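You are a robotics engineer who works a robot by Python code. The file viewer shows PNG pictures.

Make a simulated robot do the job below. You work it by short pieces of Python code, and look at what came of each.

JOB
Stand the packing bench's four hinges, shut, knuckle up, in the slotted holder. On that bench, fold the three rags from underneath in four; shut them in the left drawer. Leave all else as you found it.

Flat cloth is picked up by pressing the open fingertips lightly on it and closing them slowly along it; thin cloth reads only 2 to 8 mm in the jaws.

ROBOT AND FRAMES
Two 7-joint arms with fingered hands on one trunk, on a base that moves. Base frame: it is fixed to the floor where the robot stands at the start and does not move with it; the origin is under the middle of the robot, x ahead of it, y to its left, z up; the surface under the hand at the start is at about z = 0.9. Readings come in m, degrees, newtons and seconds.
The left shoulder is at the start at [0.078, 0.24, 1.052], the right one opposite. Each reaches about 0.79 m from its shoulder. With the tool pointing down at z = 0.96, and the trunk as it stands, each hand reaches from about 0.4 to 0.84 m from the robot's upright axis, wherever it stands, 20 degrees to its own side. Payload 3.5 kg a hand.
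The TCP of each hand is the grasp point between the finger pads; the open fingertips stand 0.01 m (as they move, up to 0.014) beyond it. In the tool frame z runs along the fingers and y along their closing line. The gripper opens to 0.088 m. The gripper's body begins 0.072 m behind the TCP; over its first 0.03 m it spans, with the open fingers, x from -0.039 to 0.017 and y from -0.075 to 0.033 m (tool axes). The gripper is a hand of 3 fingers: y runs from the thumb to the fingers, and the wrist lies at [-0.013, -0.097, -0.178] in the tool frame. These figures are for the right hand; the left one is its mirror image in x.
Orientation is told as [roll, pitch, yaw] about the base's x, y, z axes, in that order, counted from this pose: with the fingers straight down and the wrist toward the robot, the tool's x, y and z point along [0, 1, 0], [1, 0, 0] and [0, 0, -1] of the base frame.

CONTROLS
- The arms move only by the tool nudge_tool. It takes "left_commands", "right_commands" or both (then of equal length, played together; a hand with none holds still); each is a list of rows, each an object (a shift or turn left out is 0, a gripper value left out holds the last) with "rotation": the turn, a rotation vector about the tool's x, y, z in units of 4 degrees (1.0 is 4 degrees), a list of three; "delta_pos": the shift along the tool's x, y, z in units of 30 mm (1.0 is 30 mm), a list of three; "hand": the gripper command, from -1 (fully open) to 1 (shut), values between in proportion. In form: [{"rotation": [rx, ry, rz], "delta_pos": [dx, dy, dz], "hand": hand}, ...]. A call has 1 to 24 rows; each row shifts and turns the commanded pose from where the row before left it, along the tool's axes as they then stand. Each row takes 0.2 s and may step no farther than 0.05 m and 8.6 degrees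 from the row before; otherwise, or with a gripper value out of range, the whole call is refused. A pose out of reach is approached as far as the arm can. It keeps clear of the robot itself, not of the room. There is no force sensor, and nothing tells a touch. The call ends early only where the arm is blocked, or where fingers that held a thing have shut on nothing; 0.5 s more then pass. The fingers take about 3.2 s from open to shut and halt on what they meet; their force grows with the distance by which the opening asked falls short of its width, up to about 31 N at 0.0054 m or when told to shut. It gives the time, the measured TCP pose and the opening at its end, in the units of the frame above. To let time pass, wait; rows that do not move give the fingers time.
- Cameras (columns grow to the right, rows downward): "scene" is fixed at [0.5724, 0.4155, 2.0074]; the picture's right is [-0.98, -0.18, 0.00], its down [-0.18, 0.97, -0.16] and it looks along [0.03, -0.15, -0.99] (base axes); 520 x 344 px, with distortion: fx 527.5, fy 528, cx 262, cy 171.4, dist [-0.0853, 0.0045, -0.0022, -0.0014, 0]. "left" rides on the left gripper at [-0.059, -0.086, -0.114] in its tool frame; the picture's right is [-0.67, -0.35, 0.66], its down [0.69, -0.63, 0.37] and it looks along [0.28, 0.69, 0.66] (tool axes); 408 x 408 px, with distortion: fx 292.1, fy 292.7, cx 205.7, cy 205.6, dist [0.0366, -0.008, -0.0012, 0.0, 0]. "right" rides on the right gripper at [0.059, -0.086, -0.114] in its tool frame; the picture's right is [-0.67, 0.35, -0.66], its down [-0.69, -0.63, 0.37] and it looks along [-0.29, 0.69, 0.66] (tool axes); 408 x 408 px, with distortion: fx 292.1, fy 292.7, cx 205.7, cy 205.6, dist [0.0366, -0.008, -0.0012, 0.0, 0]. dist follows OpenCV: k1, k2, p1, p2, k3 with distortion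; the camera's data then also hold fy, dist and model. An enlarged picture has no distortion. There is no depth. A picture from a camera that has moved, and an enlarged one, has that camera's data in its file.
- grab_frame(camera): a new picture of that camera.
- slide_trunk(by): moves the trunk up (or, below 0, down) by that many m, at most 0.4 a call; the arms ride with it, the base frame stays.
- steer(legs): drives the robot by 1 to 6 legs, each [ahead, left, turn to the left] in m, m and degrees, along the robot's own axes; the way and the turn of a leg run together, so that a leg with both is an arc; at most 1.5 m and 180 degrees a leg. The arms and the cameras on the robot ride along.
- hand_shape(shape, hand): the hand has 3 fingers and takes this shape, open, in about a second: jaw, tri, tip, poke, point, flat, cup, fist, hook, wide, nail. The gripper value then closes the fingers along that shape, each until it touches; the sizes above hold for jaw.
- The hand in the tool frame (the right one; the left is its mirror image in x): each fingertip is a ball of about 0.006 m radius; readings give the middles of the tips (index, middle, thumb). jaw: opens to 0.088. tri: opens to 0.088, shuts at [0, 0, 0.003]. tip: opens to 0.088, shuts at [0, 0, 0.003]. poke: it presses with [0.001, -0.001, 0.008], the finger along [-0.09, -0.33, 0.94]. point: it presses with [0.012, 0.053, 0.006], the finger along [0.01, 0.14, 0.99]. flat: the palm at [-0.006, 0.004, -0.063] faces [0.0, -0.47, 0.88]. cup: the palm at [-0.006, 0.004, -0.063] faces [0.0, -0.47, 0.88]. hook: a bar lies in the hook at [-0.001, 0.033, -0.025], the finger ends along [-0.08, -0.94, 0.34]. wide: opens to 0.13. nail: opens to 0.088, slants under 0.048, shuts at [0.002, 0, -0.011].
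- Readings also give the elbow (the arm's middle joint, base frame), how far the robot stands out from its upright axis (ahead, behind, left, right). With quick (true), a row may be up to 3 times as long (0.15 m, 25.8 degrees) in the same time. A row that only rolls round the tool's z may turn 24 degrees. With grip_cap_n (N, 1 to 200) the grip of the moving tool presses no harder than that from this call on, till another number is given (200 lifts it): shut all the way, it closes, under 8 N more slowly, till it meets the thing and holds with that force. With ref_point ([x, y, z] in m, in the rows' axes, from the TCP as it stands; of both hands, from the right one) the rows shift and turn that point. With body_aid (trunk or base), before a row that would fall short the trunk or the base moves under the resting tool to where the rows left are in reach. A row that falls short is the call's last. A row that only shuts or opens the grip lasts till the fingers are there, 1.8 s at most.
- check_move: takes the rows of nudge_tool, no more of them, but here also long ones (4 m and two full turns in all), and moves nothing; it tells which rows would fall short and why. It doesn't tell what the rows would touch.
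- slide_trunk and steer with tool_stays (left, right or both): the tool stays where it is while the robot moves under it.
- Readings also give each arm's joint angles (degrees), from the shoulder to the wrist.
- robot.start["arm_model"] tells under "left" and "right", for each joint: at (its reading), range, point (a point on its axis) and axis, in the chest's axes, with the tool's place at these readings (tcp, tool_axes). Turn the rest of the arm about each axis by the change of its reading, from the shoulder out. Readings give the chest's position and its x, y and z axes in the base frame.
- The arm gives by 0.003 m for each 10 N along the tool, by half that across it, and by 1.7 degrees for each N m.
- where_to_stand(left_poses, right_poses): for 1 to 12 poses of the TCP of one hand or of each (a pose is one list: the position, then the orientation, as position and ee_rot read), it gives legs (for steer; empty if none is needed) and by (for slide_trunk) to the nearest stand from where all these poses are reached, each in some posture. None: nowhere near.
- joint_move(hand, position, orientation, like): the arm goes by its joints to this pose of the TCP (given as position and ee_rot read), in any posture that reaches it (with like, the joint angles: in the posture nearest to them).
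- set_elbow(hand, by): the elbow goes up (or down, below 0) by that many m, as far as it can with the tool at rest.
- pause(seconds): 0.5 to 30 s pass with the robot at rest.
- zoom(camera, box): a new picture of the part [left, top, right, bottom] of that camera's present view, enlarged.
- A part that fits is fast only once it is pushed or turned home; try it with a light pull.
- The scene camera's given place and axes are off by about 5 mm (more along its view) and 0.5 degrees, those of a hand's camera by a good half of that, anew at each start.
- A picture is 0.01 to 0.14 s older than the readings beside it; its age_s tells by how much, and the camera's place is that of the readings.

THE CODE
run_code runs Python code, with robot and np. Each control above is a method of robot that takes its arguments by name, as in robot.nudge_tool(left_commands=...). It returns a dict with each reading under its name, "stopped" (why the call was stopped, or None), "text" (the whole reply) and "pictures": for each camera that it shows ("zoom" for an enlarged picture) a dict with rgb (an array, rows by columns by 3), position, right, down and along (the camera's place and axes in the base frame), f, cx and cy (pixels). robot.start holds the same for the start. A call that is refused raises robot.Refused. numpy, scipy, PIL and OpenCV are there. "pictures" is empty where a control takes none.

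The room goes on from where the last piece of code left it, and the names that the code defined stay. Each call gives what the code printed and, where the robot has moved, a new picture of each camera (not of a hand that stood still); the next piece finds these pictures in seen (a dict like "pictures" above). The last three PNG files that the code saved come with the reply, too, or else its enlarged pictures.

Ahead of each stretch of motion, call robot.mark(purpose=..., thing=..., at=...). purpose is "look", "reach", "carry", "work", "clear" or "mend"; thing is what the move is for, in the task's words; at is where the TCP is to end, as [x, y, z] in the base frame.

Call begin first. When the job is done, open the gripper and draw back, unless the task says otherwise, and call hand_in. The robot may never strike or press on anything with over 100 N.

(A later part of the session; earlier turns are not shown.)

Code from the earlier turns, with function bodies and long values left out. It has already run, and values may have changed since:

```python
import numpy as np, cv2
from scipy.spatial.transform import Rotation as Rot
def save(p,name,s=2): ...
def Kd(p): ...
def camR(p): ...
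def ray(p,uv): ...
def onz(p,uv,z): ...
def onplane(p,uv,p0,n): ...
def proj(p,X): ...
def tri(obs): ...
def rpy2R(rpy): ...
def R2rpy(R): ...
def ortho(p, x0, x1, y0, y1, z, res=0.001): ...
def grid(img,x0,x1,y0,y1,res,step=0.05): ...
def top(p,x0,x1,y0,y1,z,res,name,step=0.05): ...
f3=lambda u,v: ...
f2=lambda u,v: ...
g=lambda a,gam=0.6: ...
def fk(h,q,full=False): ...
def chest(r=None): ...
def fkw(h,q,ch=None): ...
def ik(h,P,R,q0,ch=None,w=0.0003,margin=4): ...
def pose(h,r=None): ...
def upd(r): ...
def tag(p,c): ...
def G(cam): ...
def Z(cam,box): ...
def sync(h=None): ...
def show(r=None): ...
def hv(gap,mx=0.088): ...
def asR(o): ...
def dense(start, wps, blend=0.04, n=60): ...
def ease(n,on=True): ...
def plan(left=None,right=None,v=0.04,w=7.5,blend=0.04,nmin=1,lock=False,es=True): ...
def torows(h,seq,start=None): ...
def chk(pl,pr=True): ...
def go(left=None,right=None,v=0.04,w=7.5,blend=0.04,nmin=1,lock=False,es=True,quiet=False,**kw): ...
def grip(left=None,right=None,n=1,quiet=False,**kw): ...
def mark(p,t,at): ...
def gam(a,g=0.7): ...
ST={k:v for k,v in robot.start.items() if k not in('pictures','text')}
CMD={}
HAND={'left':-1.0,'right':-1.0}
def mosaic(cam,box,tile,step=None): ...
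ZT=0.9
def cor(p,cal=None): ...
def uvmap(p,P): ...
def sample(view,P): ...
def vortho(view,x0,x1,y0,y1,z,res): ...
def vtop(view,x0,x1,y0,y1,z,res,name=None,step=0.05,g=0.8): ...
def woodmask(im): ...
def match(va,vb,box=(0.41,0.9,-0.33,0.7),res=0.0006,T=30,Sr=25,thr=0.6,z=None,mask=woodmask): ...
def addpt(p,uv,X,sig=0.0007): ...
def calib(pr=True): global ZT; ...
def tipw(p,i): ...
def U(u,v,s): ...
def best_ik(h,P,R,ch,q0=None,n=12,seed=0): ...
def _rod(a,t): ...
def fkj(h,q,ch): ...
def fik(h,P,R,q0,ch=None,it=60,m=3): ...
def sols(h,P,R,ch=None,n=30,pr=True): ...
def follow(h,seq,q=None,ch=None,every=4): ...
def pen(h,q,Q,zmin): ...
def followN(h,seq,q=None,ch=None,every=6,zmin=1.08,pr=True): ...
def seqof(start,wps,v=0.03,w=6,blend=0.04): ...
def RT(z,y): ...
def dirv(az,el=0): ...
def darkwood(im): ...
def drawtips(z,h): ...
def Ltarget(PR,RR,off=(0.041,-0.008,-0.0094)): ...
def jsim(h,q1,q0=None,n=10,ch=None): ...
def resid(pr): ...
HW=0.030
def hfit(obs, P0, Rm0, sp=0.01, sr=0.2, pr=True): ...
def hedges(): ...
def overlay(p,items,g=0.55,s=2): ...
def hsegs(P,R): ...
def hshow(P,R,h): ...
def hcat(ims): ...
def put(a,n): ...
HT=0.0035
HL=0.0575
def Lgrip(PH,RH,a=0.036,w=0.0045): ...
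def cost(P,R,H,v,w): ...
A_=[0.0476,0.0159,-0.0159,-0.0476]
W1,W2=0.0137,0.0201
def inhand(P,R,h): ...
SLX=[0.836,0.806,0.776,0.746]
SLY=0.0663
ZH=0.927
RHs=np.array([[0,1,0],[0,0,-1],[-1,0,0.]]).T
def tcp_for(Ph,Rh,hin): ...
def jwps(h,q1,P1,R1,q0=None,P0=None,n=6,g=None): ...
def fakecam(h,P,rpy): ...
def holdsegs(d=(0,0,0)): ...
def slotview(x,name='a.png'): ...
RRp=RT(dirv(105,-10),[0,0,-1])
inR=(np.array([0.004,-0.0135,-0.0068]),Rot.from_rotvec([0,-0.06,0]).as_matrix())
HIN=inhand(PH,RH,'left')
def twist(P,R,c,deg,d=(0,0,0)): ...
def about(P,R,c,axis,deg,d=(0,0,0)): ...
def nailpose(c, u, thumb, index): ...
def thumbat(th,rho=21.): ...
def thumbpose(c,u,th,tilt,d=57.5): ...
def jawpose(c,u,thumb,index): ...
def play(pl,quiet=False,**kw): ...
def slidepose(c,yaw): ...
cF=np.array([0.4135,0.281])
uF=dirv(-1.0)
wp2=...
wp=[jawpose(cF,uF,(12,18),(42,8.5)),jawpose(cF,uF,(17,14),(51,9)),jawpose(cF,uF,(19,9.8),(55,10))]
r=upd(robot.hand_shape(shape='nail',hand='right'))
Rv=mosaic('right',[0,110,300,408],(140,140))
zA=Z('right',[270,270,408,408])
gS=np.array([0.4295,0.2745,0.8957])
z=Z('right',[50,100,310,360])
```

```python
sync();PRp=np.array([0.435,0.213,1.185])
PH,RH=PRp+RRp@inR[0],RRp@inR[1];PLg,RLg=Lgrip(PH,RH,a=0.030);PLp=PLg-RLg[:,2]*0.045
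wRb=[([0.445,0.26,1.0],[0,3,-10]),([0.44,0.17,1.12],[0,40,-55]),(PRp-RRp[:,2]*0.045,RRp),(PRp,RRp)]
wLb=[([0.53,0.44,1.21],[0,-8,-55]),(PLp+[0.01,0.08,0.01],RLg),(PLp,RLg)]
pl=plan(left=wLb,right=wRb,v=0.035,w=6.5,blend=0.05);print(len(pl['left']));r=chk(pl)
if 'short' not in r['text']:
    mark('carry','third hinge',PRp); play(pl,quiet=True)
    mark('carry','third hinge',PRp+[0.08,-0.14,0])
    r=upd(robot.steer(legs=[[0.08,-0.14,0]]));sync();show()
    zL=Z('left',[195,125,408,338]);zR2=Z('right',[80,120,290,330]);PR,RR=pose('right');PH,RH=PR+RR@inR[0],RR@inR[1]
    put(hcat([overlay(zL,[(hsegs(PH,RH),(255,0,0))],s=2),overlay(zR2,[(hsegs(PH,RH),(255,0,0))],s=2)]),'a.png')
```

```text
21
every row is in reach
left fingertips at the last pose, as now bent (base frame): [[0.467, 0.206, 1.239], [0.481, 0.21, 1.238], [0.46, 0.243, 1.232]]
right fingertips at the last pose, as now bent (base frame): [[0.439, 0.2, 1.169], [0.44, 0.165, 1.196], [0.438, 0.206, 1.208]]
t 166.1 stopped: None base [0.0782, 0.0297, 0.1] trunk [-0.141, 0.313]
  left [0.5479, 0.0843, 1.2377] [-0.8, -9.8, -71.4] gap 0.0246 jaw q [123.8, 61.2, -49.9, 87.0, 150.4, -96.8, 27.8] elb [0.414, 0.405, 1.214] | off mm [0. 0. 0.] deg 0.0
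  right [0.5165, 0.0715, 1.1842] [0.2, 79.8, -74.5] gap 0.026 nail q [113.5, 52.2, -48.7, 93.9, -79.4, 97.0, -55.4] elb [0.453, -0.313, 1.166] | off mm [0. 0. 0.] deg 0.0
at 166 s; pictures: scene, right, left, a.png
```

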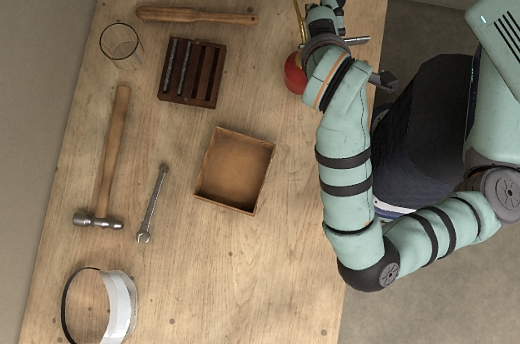

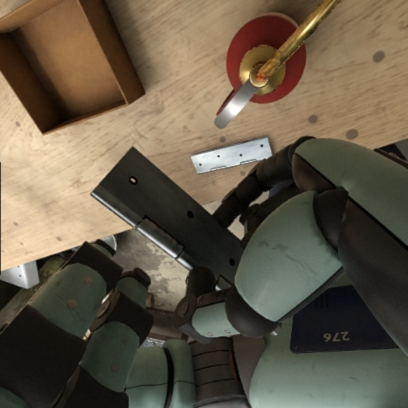

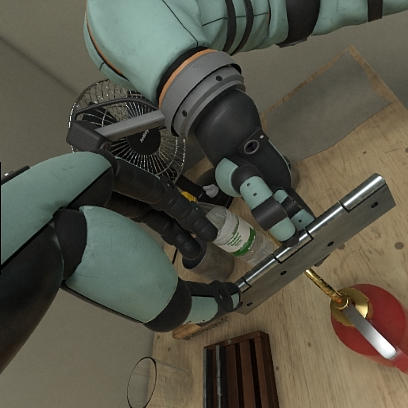

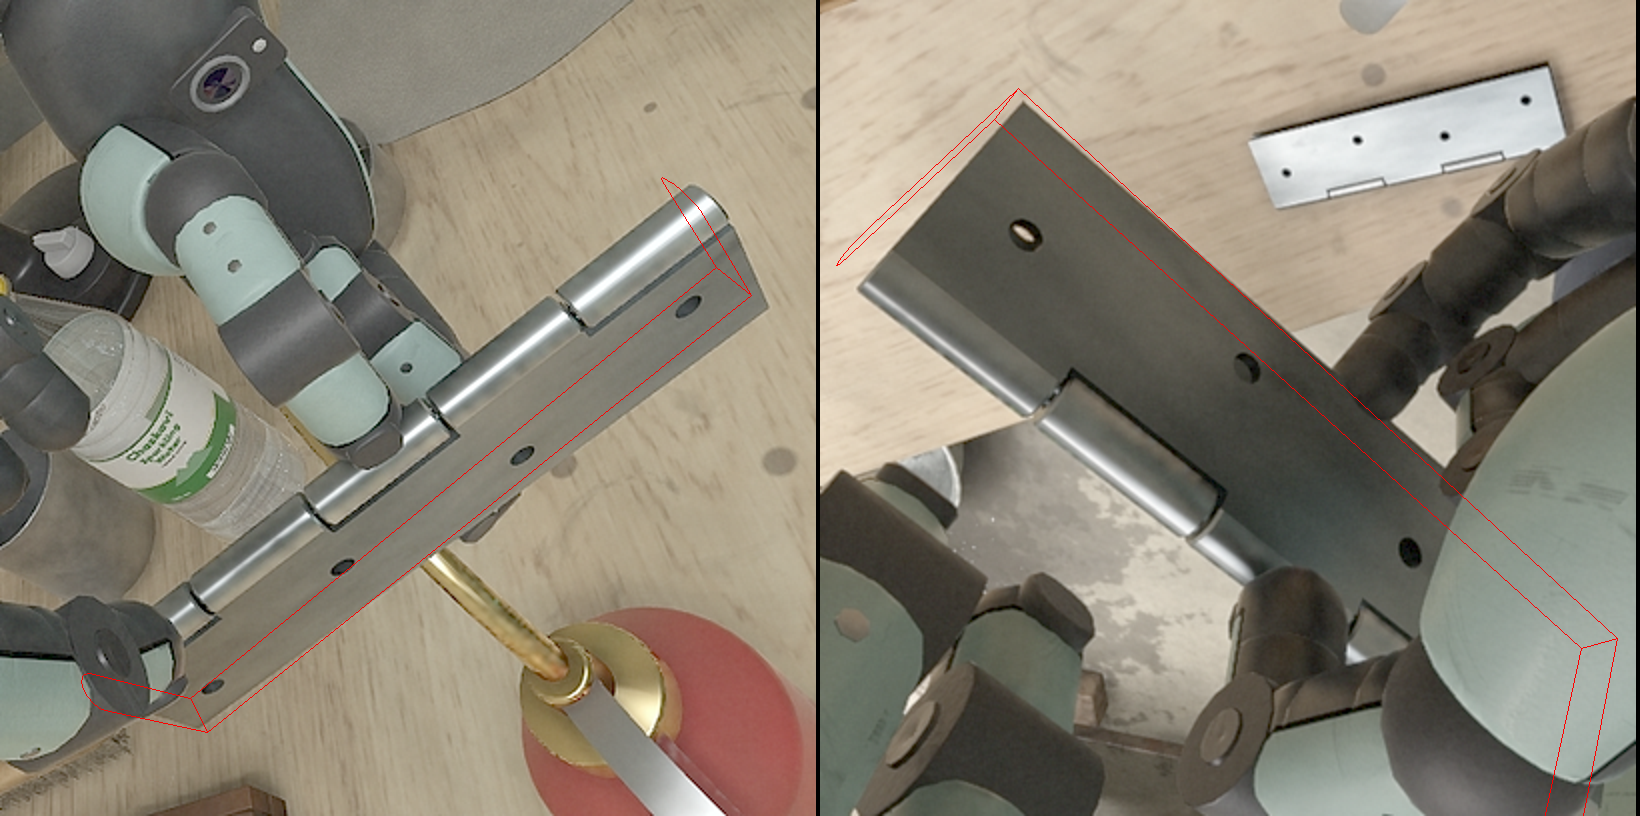

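```python
obs=[(zL,U(768,308,2),[-HL,HW,HT]),(zL,U(212,686,2),[A_[0],W2,HT]),(zL,U(342,567,2),[A_[1],W1,HT]),(zL,U(522,455,2),[A_[2],W2,HT]),(zL,U(688,306,2),[A_[3],W1,HT]),
     (zR2,U(204,100,2),[HL,HW,-HT]),(zR2,U(205,235,2),[A_[0],W1,-HT]),(zR2,U(426,368,2),[A_[1],W2,-HT]),(zR2,U(590,552,2),[A_[2],W1,-HT])]
PH,RH=hfit(obs,PH,RH);hshow(PH,RH,'right')
PLg,RLg=Lgrip(PH,RH,a=0.032)
mark('reach','third hinge',PLg)
go(left=[(PLg-RLg[:,2]*0.018,RLg),(PLg,RLg)],v=0.013,w=3,quiet=True)
grip(left=1.0,grip_cap_n=200);print(ST['left_fingertips'],ST['right_fingertips'])
zL=Z('left',[180,105,385,310]);save(gam(zL['rgb'],.6),'b.png',1.7)
vtop(mosaic('right',[170,110,300,200],(90,90)),0.42,0.51,0.05,0.21,ZT+0.007,0.0002,'a.png',step=0.01);
```

```text
res mm [0.1, -0.1, 0.6, -0.7, 0.5, -0.7, 0.1, -0.2, 0.1, -0.1, -0.5, -0.1, -0.4, -0.3, -0.4, -0.3, -0.8, -0.3]
hinge [0.5192 0.0672 1.1977] axis [0.949 0.311 0.047] w [ 0.095 -0.142 -0.985] | in right [  1.5 -12.5  -7.1] axis [ 0.998 -0.054  0.04 ] w [0.054 0.998 0.015]
t 170.0 stopped: None base [0.0781, 0.0299, 0.1] trunk [-0.141, 0.313]
  left [0.5493, 0.0778, 1.1952] [2.8, -9.6, -72.4] gap 0.0 jaw q [118.2, 62.3, -48.9, 96.0, 142.4, -90.3, 26.4] elb [0.419, 0.415, 1.193] | off mm [-0.7  1.3  0.4] deg 0.2
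  right [0.5148, 0.0734, 1.1849] [0.7, 79.8, -74.0] gap 0.0253 nail q [113.5, 52.3, -48.7, 93.9, -79.4, 97.0, -55.3] elb [0.453, -0.313, 1.166] | off mm [-1.7  1.9  0.7] deg 0.1
[[-0.006, 0.0059, 0.0032], [0.0082, 0.0054, 0.0038], [-0.0002, -0.0071, 0.0027]] [[0.0027, 0.0194, -0.0095], [-0.0065, -0.0019, -0.0505], [0.0005, -0.0207, -0.0109]]
at 170 s; pictures: scene, left, b.png, a.png
```

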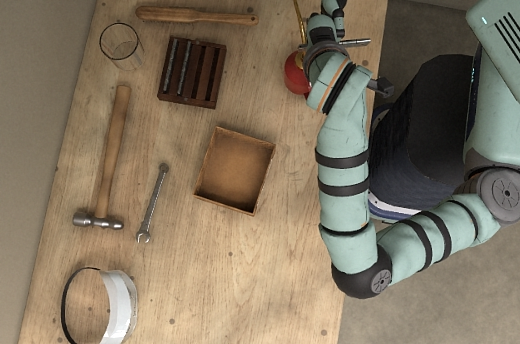

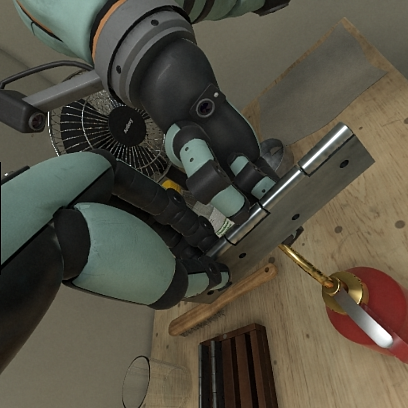

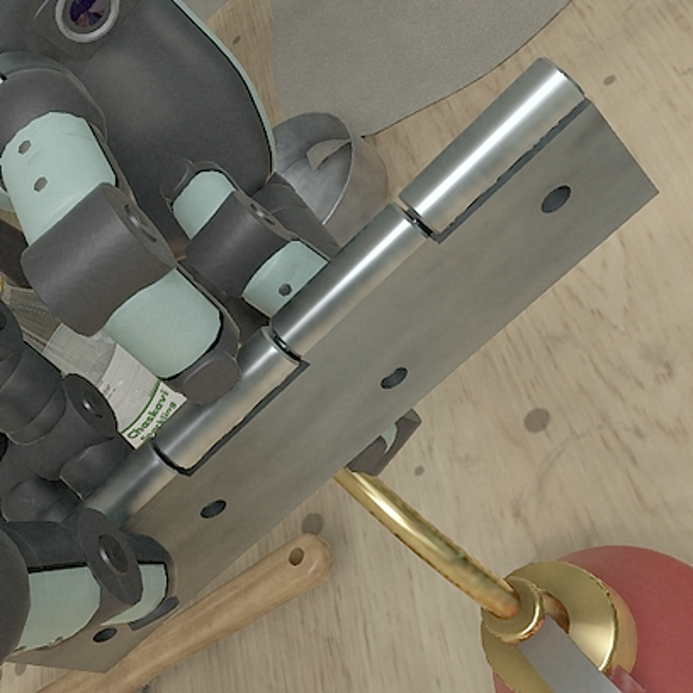

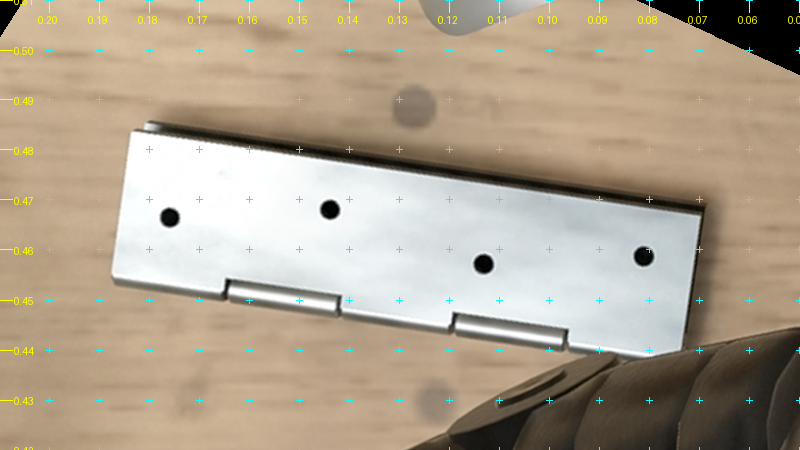

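```python
mark('clear','third hinge',pose('right')[0]);grip(right=hv(0.045),quiet=True);sync()
Pi,Ri=tcp_for(np.array([SLX[2],SLY,ZH+HW+0.018]),RHs,(np.array([-0.032,0.001,-0.004]),Rot.from_rotvec([-0.03,0.03,-0.05]).as_matrix()@np.array([[1,0,0],[0,0,1],[0,-1,0.]]).T))
cA=np.array([0.4592,0.1286,ZT]);PA=cA-dirv(81.5)*0.004+[0,0,0.028];RA=rpy2R([0,0,-8.5])
PR,RR=CMD['right'];Pb=PR-RR[:,2]*0.055;PL,RL=CMD['left']
wL=[(PL+[0.01,0.04,0.0],RL),([0.68,0.15,1.12],[0,-5,-30]),(Pi+[0,0,0.05],Ri),(Pi,Ri)]
wR=[(Pb,RR),([0.485,0.01,1.14],[0,45,-55]),([0.46,0.09,1.04],[0,5,-18]),(PA+[0,0,0.04],RA),(PA,RA)]
pl=plan(left=wL,right=wR,v=0.035,w=7,blend=0.05);r=chk(pl)
if 'short' not in r['text']:
    mark('carry','third hinge',Pi); play(pl); print(ST['left_fingertips'],ST['right_fingertips'])
    zL=Z('left',[180,105,385,330]);save(gam(zL['rgb'],.45),'a.png',2.5)
    Rv=mosaic('right',[20,130,300,380],(140,140));vtop(Rv,0.42,0.50,0.06,0.20,ZT+0.007,0.00015,'b.png',step=0.01);
```

```text
every row is in reach
left fingertips at the last pose, as now bent (base frame): [[0.782, 0.092, 0.967], [0.783, 0.106, 0.967], [0.769, 0.099, 0.968]]
right fingertips at the last pose, as now bent (base frame): [[0.486, 0.121, 0.938], [0.455, 0.119, 0.968], [0.43, 0.129, 0.939]]
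t 177.1 stopped: None base [0.0781, 0.0299, 0.1] trunk [-0.141, 0.313]
  left [0.7766, 0.0991, 0.9702] [-1.8, 1.7, -2.9] gap 0.0 jaw q [111.6, 41.2, -78.2, 67.7, 98.7, -81.7, 75.9] elb [0.478, 0.324, 1.131] | off mm [0.1 0.9 0.2] deg 0.0
  right [0.4583, 0.1256, 0.9284] [-0.1, 0.1, -8.5] gap 0.0437 nail q [134.4, 20.5, -87.9, 113.9, -132.7, 108.5, -84.3] elb [0.446, -0.125, 1.214] | off mm [-0.3  1.  -0.2] deg 0.1
[[-0.0051, 0.0056, 0.003], [0.0089, 0.0062, 0.0031], [0.0, -0.007, 0.0022]] [[0.0001, 0.0284, -0.01], [-0.0068, -0.0027, -0.0398], [0.0003, -0.0291, -0.0113]]
at 177 s; pictures: scene, right, left, a.png, b.png
```

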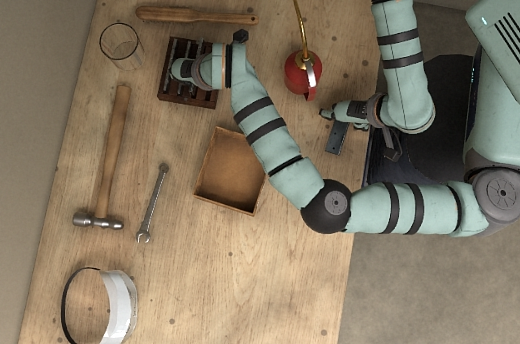

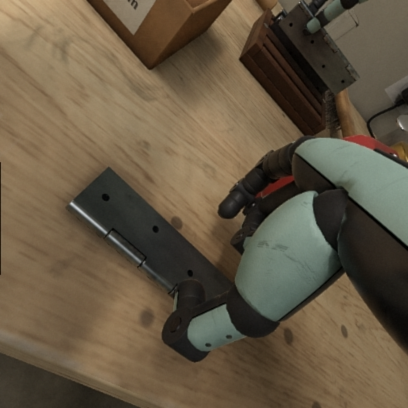

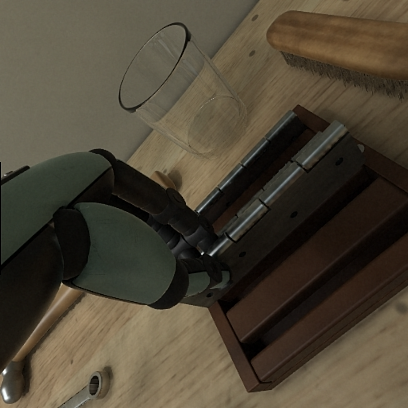

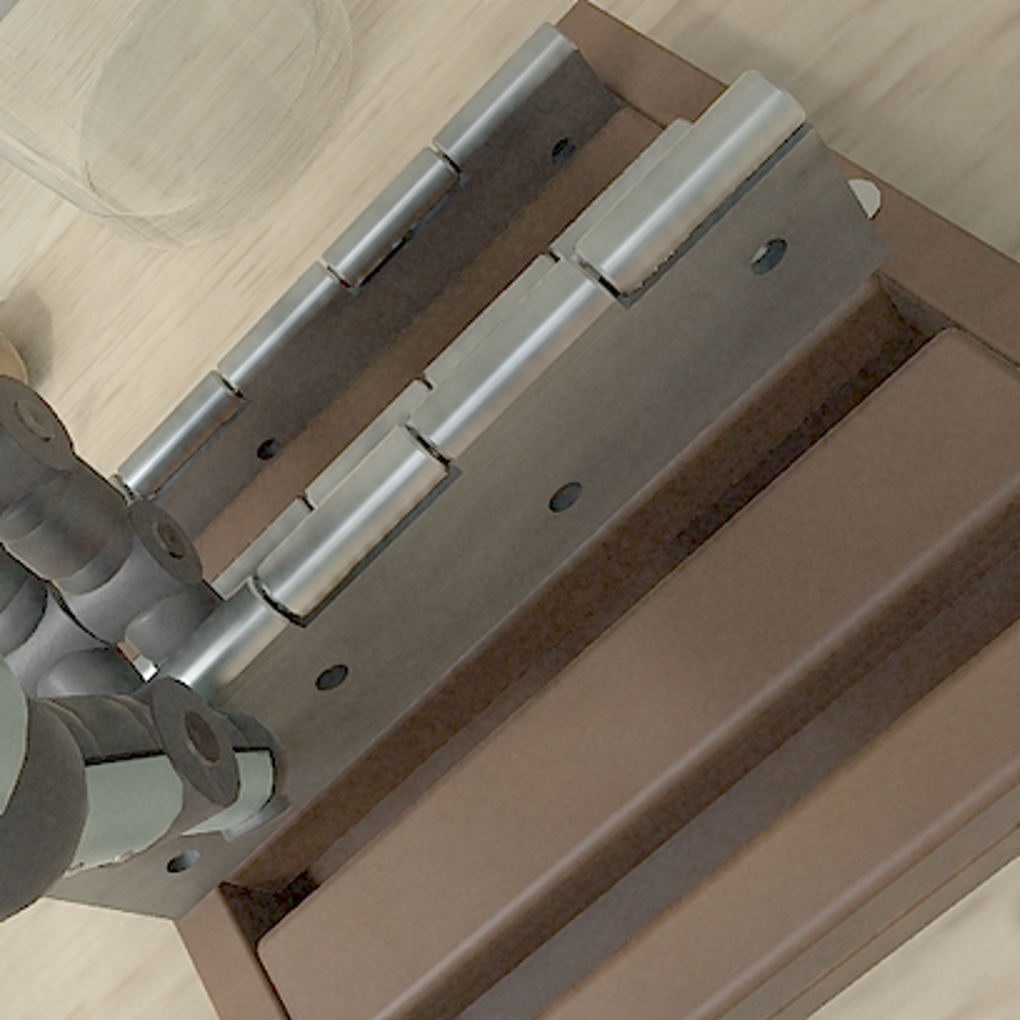

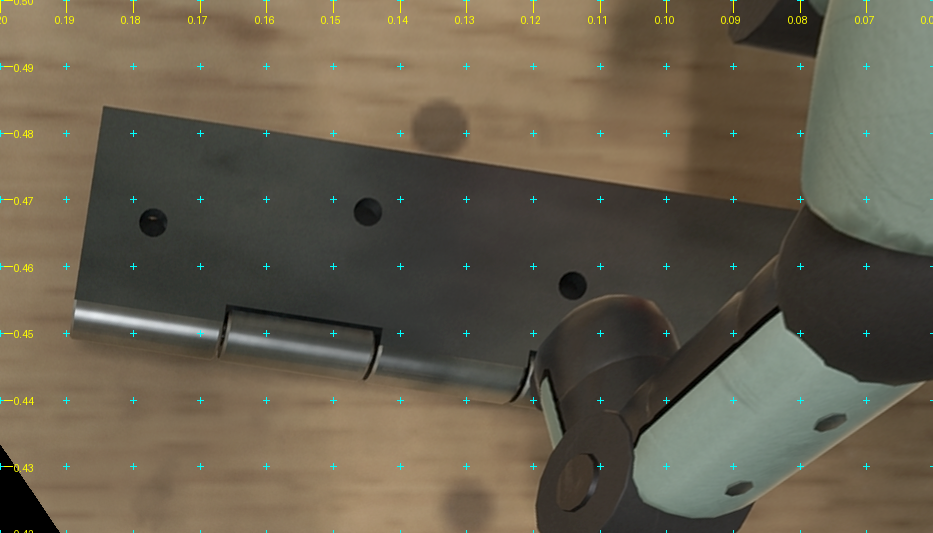

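```python
obs=[(zL,U(889,257,2.5),[-HL,HW,HT]),(zL,U(176,920,2.5),[HL,HW,HT]),(zL,U(183,860,2.5),[A_[0],W2,HT]),(zL,U(332,677,2.5),[A_[1],W1,HT]),(zL,U(566,496,2.5),[A_[2],W2,HT]),(zL,U(769,257,2.5),[A_[3],W1,HT])]
PL,RL=pose('left');PH,RH=hfit(obs,PL+RL@HIN[0],RL@HIN[1]);hshow(PH,RH,'left')
HIN=inhand(PH,RH,'left');sync('left')
Pi,Ri=tcp_for(np.array([SLX[2],SLY,ZH+HW+0.003]),RHs,HIN)
mark('carry','third hinge',Pi);go(left=[(Pi,Ri)],v=0.005,w=2.5,es=False)
zL=slotview(SLX[2])
```

```text
res mm [-0.0, -0.0, 0.2, -0.0, -0.2, 0.1, 0.1, -0.2, -0.1, 0.1, 0.1, -0.0]
hinge [0.7751 0.0682 0.9754] axis [ 0.003  1.    -0.024] w [ 0.015 -0.024 -1.   ] | in left [-31.1  -0.1  -4.3] axis [ 0.999 -0.047 -0.006] w [0.008 0.046 0.999]
t 178.3 stopped: None base [0.0781, 0.0299, 0.1] trunk [-0.141, 0.313]
  left [0.7769, 0.0967, 0.9561] [-0.6, 2.8, -2.3] gap 0.0 jaw q [111.0, 39.6, -79.0, 66.4, 98.4, -82.3, 76.4] elb [0.481, 0.316, 1.126] | off mm [-0.4 -0.7  0.6] deg 0.4
  right [0.4584, 0.1255, 0.9285] [-0.1, 0.1, -8.5] gap 0.0437 nail q [134.4, 20.5, -87.9, 113.9, -132.7, 108.5, -84.3] elb [0.445, -0.125, 1.214] | off mm [-0.2  0.9 -0.1] deg 0.1
at 178 s; pictures: scene, left, a.png
```

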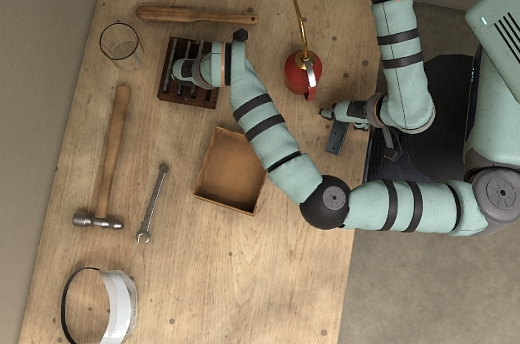

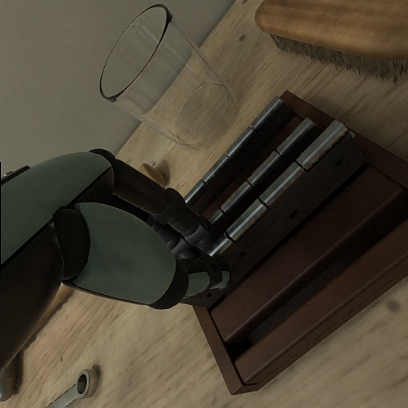

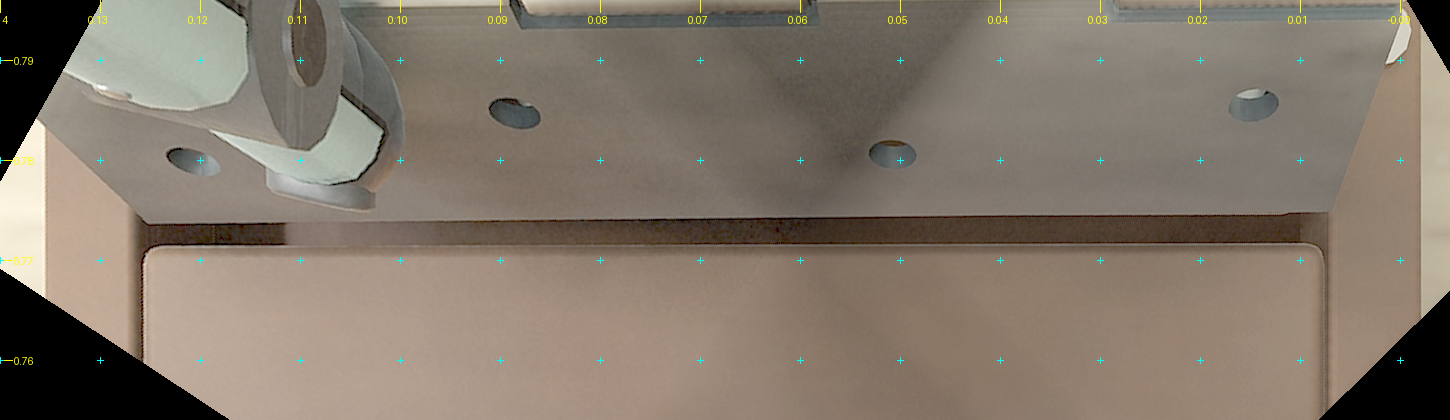

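```python
sync('left');PL,RL=CMD['left']
Pa,Ri=twist(PL,RL,[SLX[2],SLY,0],-0.4,[0.0009,0.0007,-0.001]);Pb_=Pa.copy();Pb_[2]=0.946
mark('carry','third hinge',Pb_)
pl={'left':[(Pa,Ri,1.0),(Pa,Ri,1.0)]+[(Pa+(Pb_-Pa)*t,Ri,1.0) for t in(0.25,0.5,0.75,1)]};play(pl)
zL=slotview(SLX[2])
```

```text
t 179.8 stopped: None base [0.0781, 0.0299, 0.1] trunk [-0.141, 0.313]
  left [0.7782, 0.0979, 0.9457] [-0.6, 2.8, -2.8] gap 0.0 jaw q [109.8, 39.5, -78.9, 66.5, 97.3, -81.1, 75.7] elb [0.482, 0.318, 1.12] | off mm [ 0.2  0.5 -0.3] deg 0.1
  right [0.4585, 0.1256, 0.9284] [-0.1, 0.1, -8.5] gap 0.0437 nail q [134.4, 20.5, -87.9, 113.9, -132.7, 108.5, -84.3] elb [0.446, -0.125, 1.214] | off mm [-0.1  1.  -0.2] deg 0.1
at 180 s; pictures: scene, left, a.png
```

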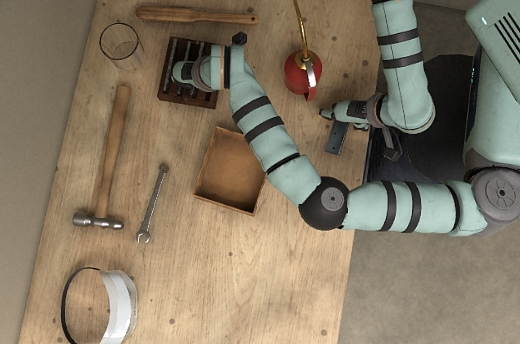

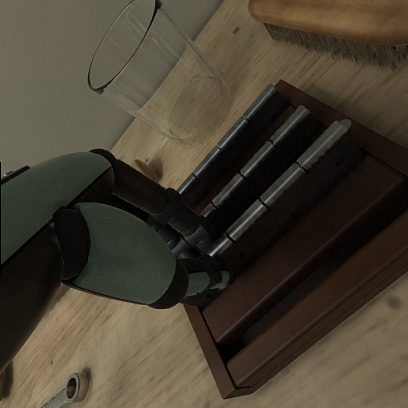

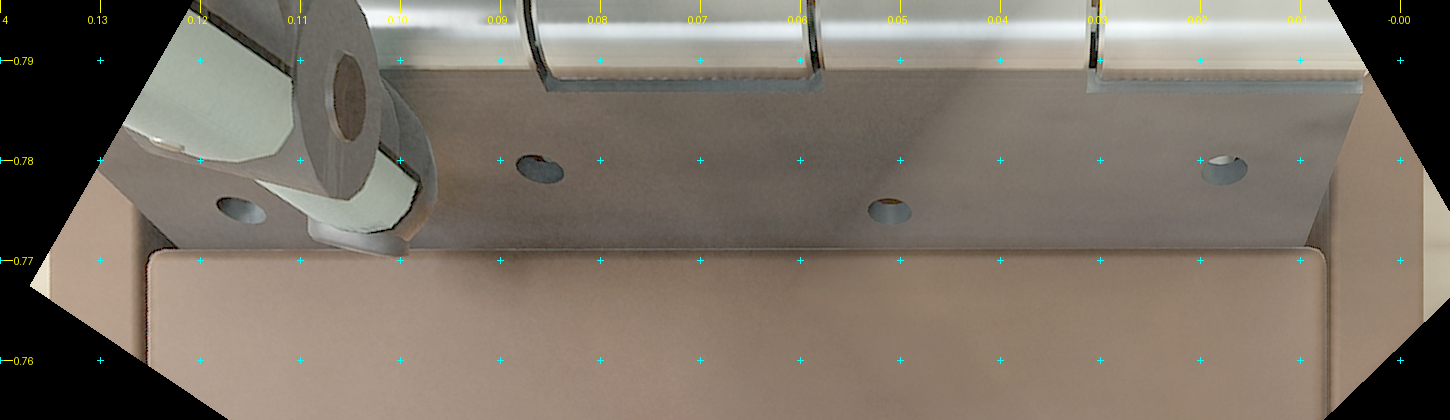

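```python
P,R=CMD['left'];mark('carry','third hinge',P-[0,0,0.0075])
go(left=[(P-[0,0,0.0075],)],v=0.003,es=False,quiet=True)
mark('clear','third hinge',P+[-0.02,0.005,0.07]);grip(left=hv(0.016),quiet=True)
sync('right');gS=np.array([0.4588,0.1262,0.8957]);mark('reach','fourth hinge',gS)
go(left=[(P+[-0.001,0,0.03],),(P+[-0.02,0.01,0.07],None,hv(0.026))],right=[(gS,RA)],v=0.014,quiet=True);print(ST['right_fingertips'])
grip(right=1.0,grip_cap_n=5); print(ST['right_fingertips'])
if ST['right_finger_gap']>0.022:
    mark('carry','fourth hinge',gS+[0,0,0.03])
    go(right=[(gS+[0,0,0.03],)],v=0.008,es=False,grip_cap_n=10); print(ST['right_fingertips'])
z=Z('right',[50,100,310,360]);save(gam(z['rgb'],0.6),'a.png',2)
```

```text
[[-0.0005, 0.0273, -0.0111], [-0.0068, -0.0027, -0.0398], [0.0003, -0.0291, -0.0113]]
t 186.4 stopped: None base [0.0781, 0.0299, 0.1] trunk [-0.141, 0.313]
  left [0.758, 0.1069, 1.0157] [-0.7, 2.8, -2.8] gap 0.0242 jaw q [115.4, 43.8, -76.3, 69.9, 104.7, -89.5, 77.5] elb [0.471, 0.331, 1.155] | off mm [-0.  -0.5 -0.3] deg 0.1
  right [0.4587, 0.1258, 0.8958] [-0.1, 0.1, -8.4] gap 0.0276 nail q [131.5, 18.0, -91.0, 114.1, -135.8, 106.7, -80.6] elb [0.452, -0.117, 1.195] | off mm [-0.1 -0.4  0.1] deg 0.2
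[[0.0021, 0.0177, -0.0111], [-0.0069, -0.0021, -0.0453], [0.0011, -0.0218, -0.0122]]
t 187.6 stopped: None base [0.0781, 0.0299, 0.1] trunk [-0.141, 0.313]
  left [0.7584, 0.107, 1.0154] [-0.7, 2.8, -2.8] gap 0.0242 jaw q [115.5, 43.8, -76.3, 69.9, 104.7, -89.5, 77.5] elb [0.471, 0.331, 1.155] | off mm [ 0.4 -0.4 -0.6] deg 0.1
  right [0.4587, 0.1259, 0.9249] [-0.1, 0.1, -8.4] gap 0.026 nail q [134.6, 20.3, -88.6, 113.9, -132.4, 107.5, -83.6] elb [0.445, -0.124, 1.214] | off mm [-0.1 -0.3 -0.8] deg 0.2
[[0.001, 0.0185, -0.011], [-0.0066, -0.0017, -0.0492], [0.0012, -0.0219, -0.0102]]
at 188 s; pictures: scene, right, left, a.png
```

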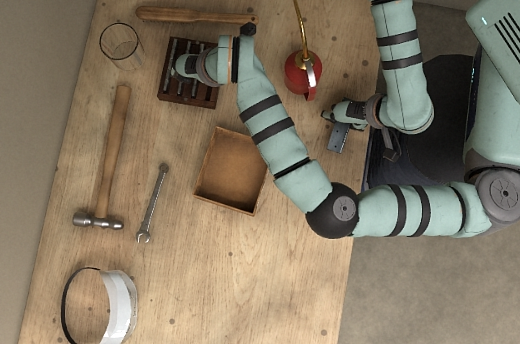

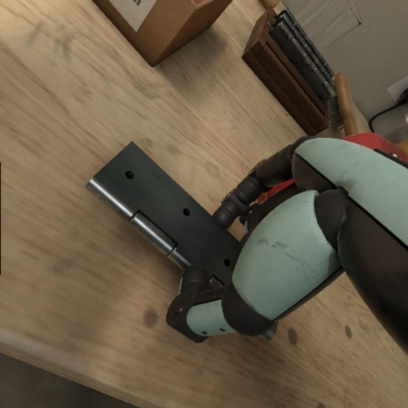

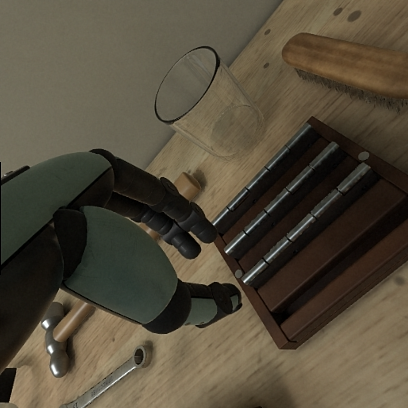

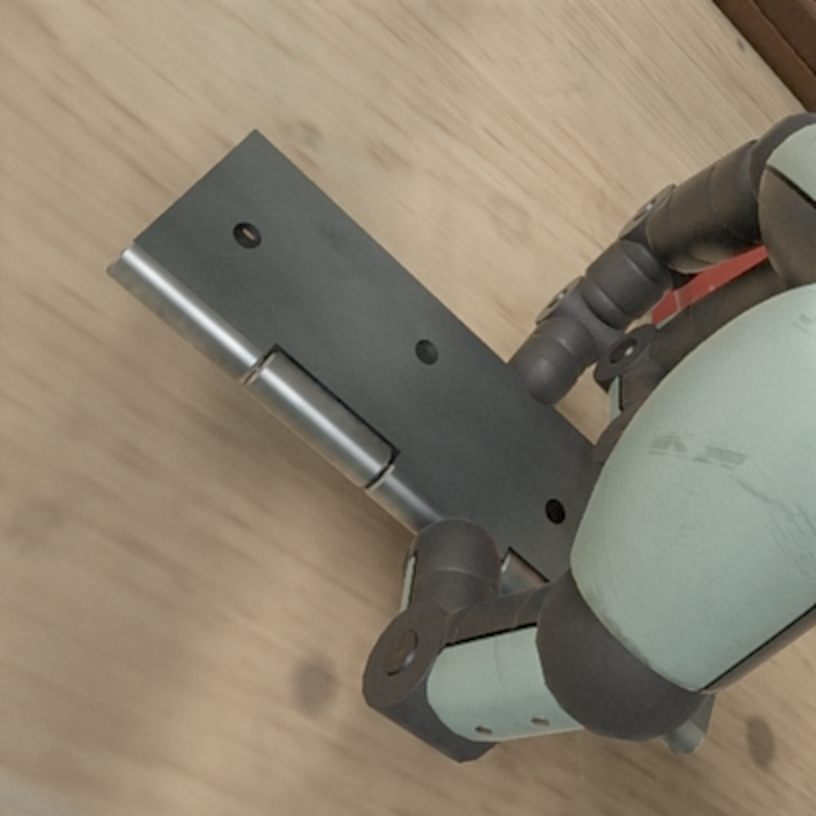

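```python
sync();PRp=np.array([0.515,0.07,1.185])
PH,RH=PRp+RRp@inR[0],RRp@inR[1];PLg,RLg=Lgrip(PH,RH,a=0.030);PLp=PLg-RLg[:,2]*0.045
wRb=[([0.455,0.105,1.03],[0,4,-16]),([0.48,0.02,1.145],[0,45,-55]),(PRp-RRp[:,2]*0.045,RRp),(PRp,RRp)]
wLb=[([0.73,0.14,1.08],[0,-3,-12]),([0.65,0.19,1.20],[0,-8,-42]),(PLp+[0.01,0.07,0.01],RLg),(PLp,RLg)]
pl=plan(left=wLb,right=wRb,v=0.035,w=6.5,blend=0.05);print(len(pl['left']));r=chk(pl)
if 'short' not in r['text']:
    mark('carry','fourth hinge',PRp); play(pl)
    zL=Z('left',[195,125,408,338]);zR2=Z('right',[80,120,290,330]);PR,RR=pose('right');PH,RH=PR+RR@inR[0],RR@inR[1]
    put(hcat([overlay(zL,[(hsegs(PH,RH),(255,0,0))],s=2),overlay(zR2,[(hsegs(PH,RH),(255,0,0))],s=2)]),'a.png')
```

```text
21
every row is in reach
left fingertips at the last pose, as now bent (base frame): [[0.547, 0.063, 1.237], [0.56, 0.067, 1.238], [0.54, 0.101, 1.232]]
right fingertips at the last pose, as now bent (base frame): [[0.52, 0.056, 1.169], [0.521, 0.021, 1.196], [0.518, 0.062, 1.209]]
t 192.8 stopped: None base [0.0781, 0.0299, 0.1] trunk [-0.141, 0.313]
  left [0.5454, 0.0829, 1.2387] [-0.2, -9.8, -71.6] gap 0.0242 jaw q [124.4, 60.8, -49.8, 87.0, 150.0, -96.9, 28.3] elb [0.415, 0.402, 1.215] | off mm [-1.2 -0.2 -0.3] deg 0.4
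  right [0.515, 0.0691, 1.1852] [1.4, 80.0, -73.9] gap 0.0255 nail q [112.8, 52.6, -47.2, 94.5, -80.2, 97.6, -54.6] elb [0.453, -0.316, 1.162] | off mm [ 0.  -0.9  0.2] deg 0.4
at 193 s; pictures: scene, right, left, a.png
```

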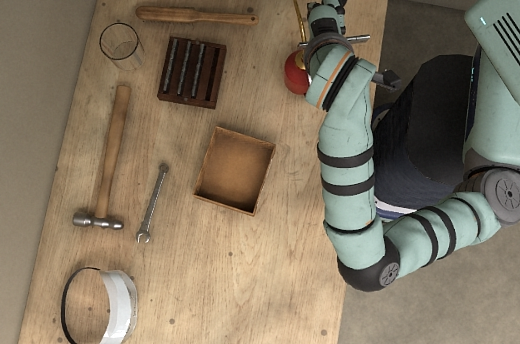

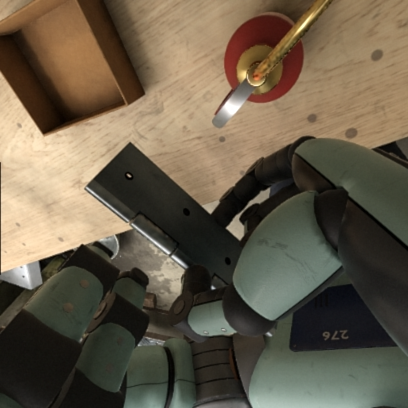

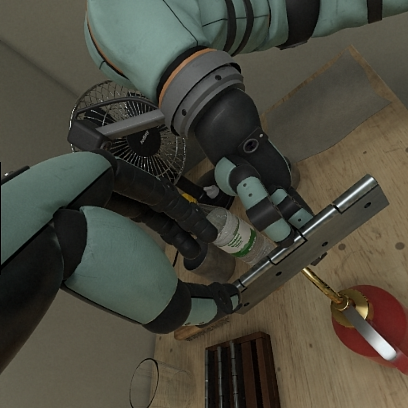

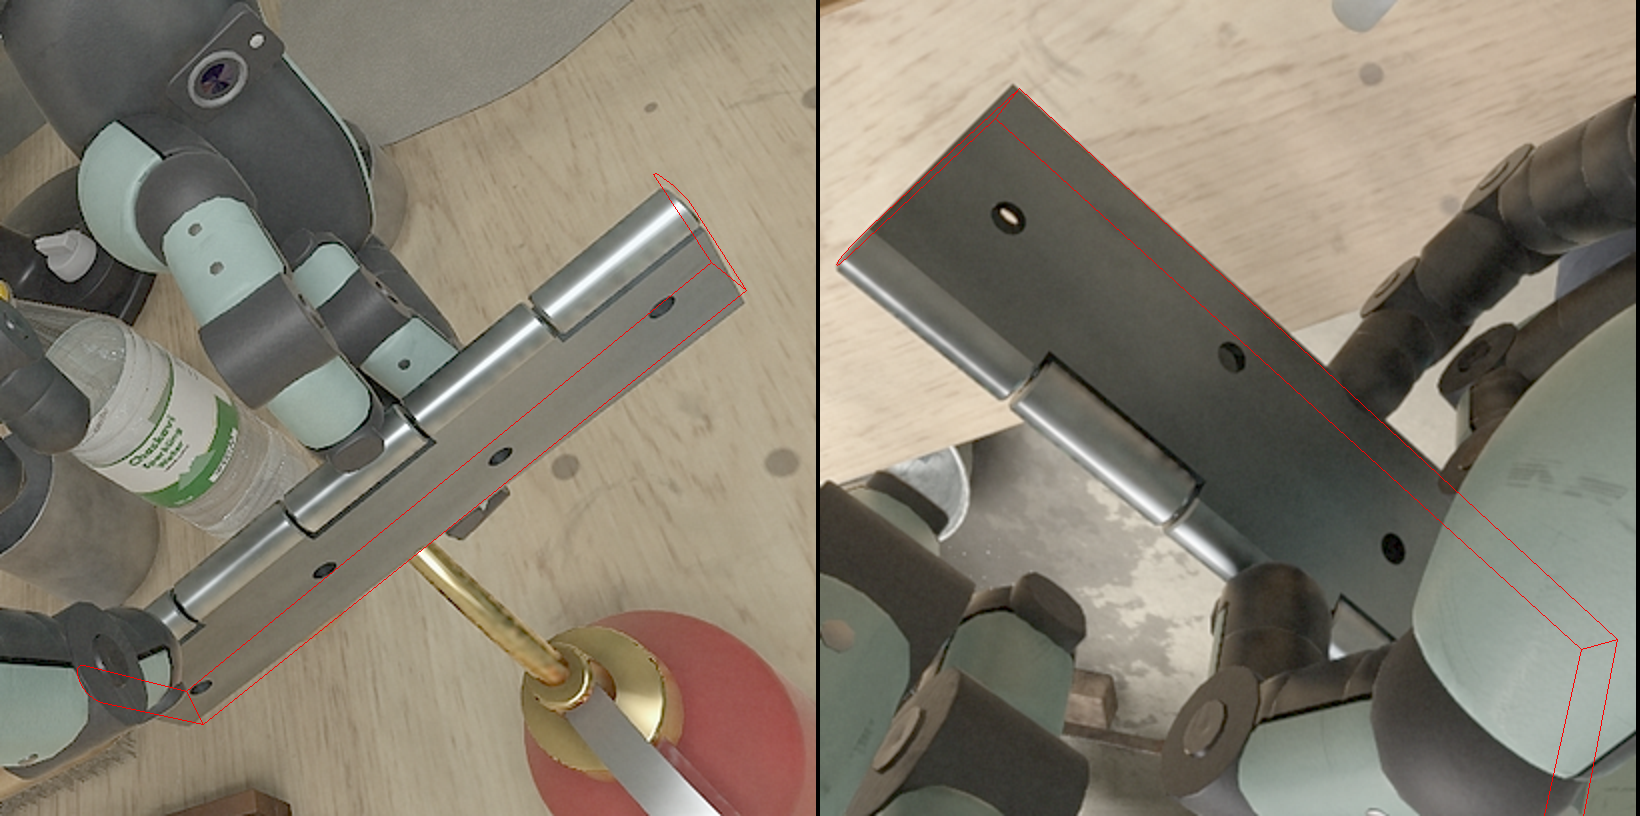

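```python
sync('left');PLg,RLg=Lgrip(PH+RH[:,2]*0.0007,RH,a=0.030)
mark('reach','fourth hinge',PLg)
go(left=[(PLg-RLg[:,2]*0.018,RLg),(PLg,RLg)],v=0.013,w=3,quiet=True)
grip(left=1.0,grip_cap_n=200);print(ST['left_fingertips'],ST['right_fingertips'])
tp=[RH.T@(pose('left')[0]+pose('left')[1]@np.array(t)-PH)*1000 for t in ST['left_fingertips']];print(np.round(tp,1))
zL=Z('left',[180,105,385,310]);save(gam(zL['rgb'],.6),'b.png',1.5)
```

```text
t 196.0 stopped: None base [0.0781, 0.0299, 0.1] trunk [-0.141, 0.313]
  left [0.5485, 0.0751, 1.1946] [-0.3, -9.9, -72.0] gap 0.0 jaw q [118.1, 61.7, -48.8, 94.6, 144.4, -90.5, 27.1] elb [0.422, 0.413, 1.19] | off mm [ 0.1 -0.  -0.4] deg 0.2
  right [0.5148, 0.0694, 1.1851] [1.4, 80.1, -73.8] gap 0.0255 nail q [112.7, 52.6, -47.2, 94.6, -80.2, 97.5, -54.6] elb [0.453, -0.316, 1.162] | off mm [-0.2 -0.6  0.1] deg 0.3
[[-0.0048, 0.0051, 0.0044], [0.0057, 0.0056, 0.0027], [-0.0009, -0.0077, 0.0019]] [[0.0015, 0.019, -0.01], [-0.0066, -0.0017, -0.0492], [0.0, -0.0207, -0.0108]]
[[25.2  9.3 -4.4]
 [35.7  7.6 -4.9]
 [29.2  6.7  8.4]]
at 196 s; pictures: scene, left, b.png
```

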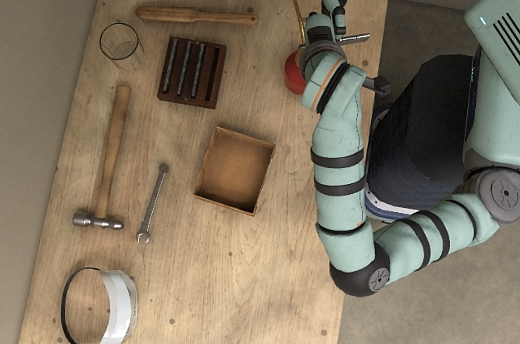

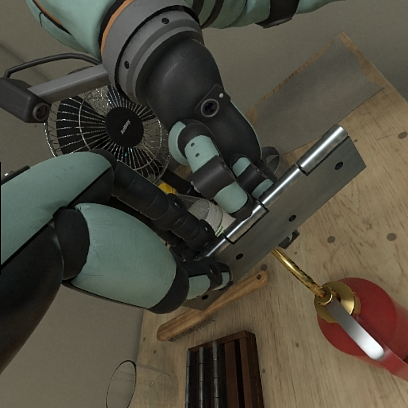

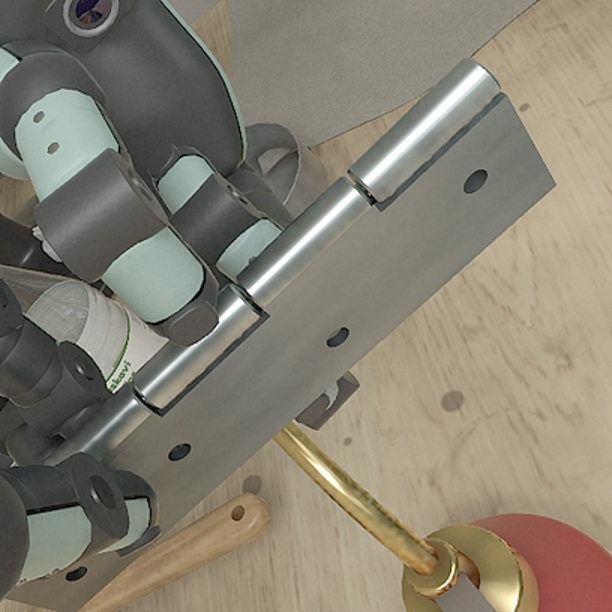

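```python
show()
import inspect
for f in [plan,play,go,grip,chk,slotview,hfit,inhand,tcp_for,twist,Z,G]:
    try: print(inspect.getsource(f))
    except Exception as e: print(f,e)
print(HAND)
```

```text
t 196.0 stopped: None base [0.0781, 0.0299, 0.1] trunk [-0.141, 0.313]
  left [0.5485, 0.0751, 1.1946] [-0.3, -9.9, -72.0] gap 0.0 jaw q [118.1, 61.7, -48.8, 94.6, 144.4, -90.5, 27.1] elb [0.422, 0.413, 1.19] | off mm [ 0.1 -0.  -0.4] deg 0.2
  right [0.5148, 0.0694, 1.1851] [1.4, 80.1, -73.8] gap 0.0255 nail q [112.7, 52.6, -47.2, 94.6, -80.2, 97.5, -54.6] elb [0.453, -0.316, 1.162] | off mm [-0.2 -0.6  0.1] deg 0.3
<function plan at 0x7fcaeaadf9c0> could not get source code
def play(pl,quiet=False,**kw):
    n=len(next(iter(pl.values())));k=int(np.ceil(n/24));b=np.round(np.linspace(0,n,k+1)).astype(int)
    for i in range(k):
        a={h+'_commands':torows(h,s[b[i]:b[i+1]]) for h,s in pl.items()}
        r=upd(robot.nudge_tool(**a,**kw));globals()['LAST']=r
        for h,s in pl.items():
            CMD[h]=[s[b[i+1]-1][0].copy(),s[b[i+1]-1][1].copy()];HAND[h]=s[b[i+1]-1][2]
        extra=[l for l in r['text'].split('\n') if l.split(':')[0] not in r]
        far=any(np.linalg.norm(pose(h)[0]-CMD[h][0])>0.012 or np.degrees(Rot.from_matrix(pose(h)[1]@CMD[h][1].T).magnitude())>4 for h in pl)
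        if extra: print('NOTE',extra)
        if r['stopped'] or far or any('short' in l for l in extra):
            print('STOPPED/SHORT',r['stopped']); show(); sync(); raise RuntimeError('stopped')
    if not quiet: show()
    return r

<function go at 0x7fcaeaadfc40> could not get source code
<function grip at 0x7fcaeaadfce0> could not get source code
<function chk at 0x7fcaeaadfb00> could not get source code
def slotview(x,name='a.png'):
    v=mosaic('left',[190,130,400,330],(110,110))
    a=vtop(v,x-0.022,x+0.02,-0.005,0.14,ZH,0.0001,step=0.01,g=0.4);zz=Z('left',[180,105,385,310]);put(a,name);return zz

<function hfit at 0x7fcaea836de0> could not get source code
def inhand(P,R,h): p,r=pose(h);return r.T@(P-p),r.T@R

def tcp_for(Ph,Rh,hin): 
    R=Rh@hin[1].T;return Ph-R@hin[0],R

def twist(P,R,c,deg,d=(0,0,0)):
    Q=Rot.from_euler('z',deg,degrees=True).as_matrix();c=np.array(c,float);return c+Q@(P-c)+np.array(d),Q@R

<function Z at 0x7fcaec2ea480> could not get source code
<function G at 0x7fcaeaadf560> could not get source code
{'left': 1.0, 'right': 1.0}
at 196 s; pictures: none, as the robot has not moved
```

```python
a=Z('left',[150,105,385,340]);b=Z('right',[30,100,290,360]);c=G('scene')
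put(hcat([gam(a['rgb'],0.6),gam(b['rgb'],0.6)]),'a.png');save(c,'b.png',2)
print(ST['left_fingertips'],ST['left_finger_gap'])
```

```text
[[-0.0048, 0.0051, 0.0044], [0.0057, 0.0056, 0.0027], [-0.0009, -0.0077, 0.0019]] 0.0
at 196 s; pictures: a.png, b.png
```

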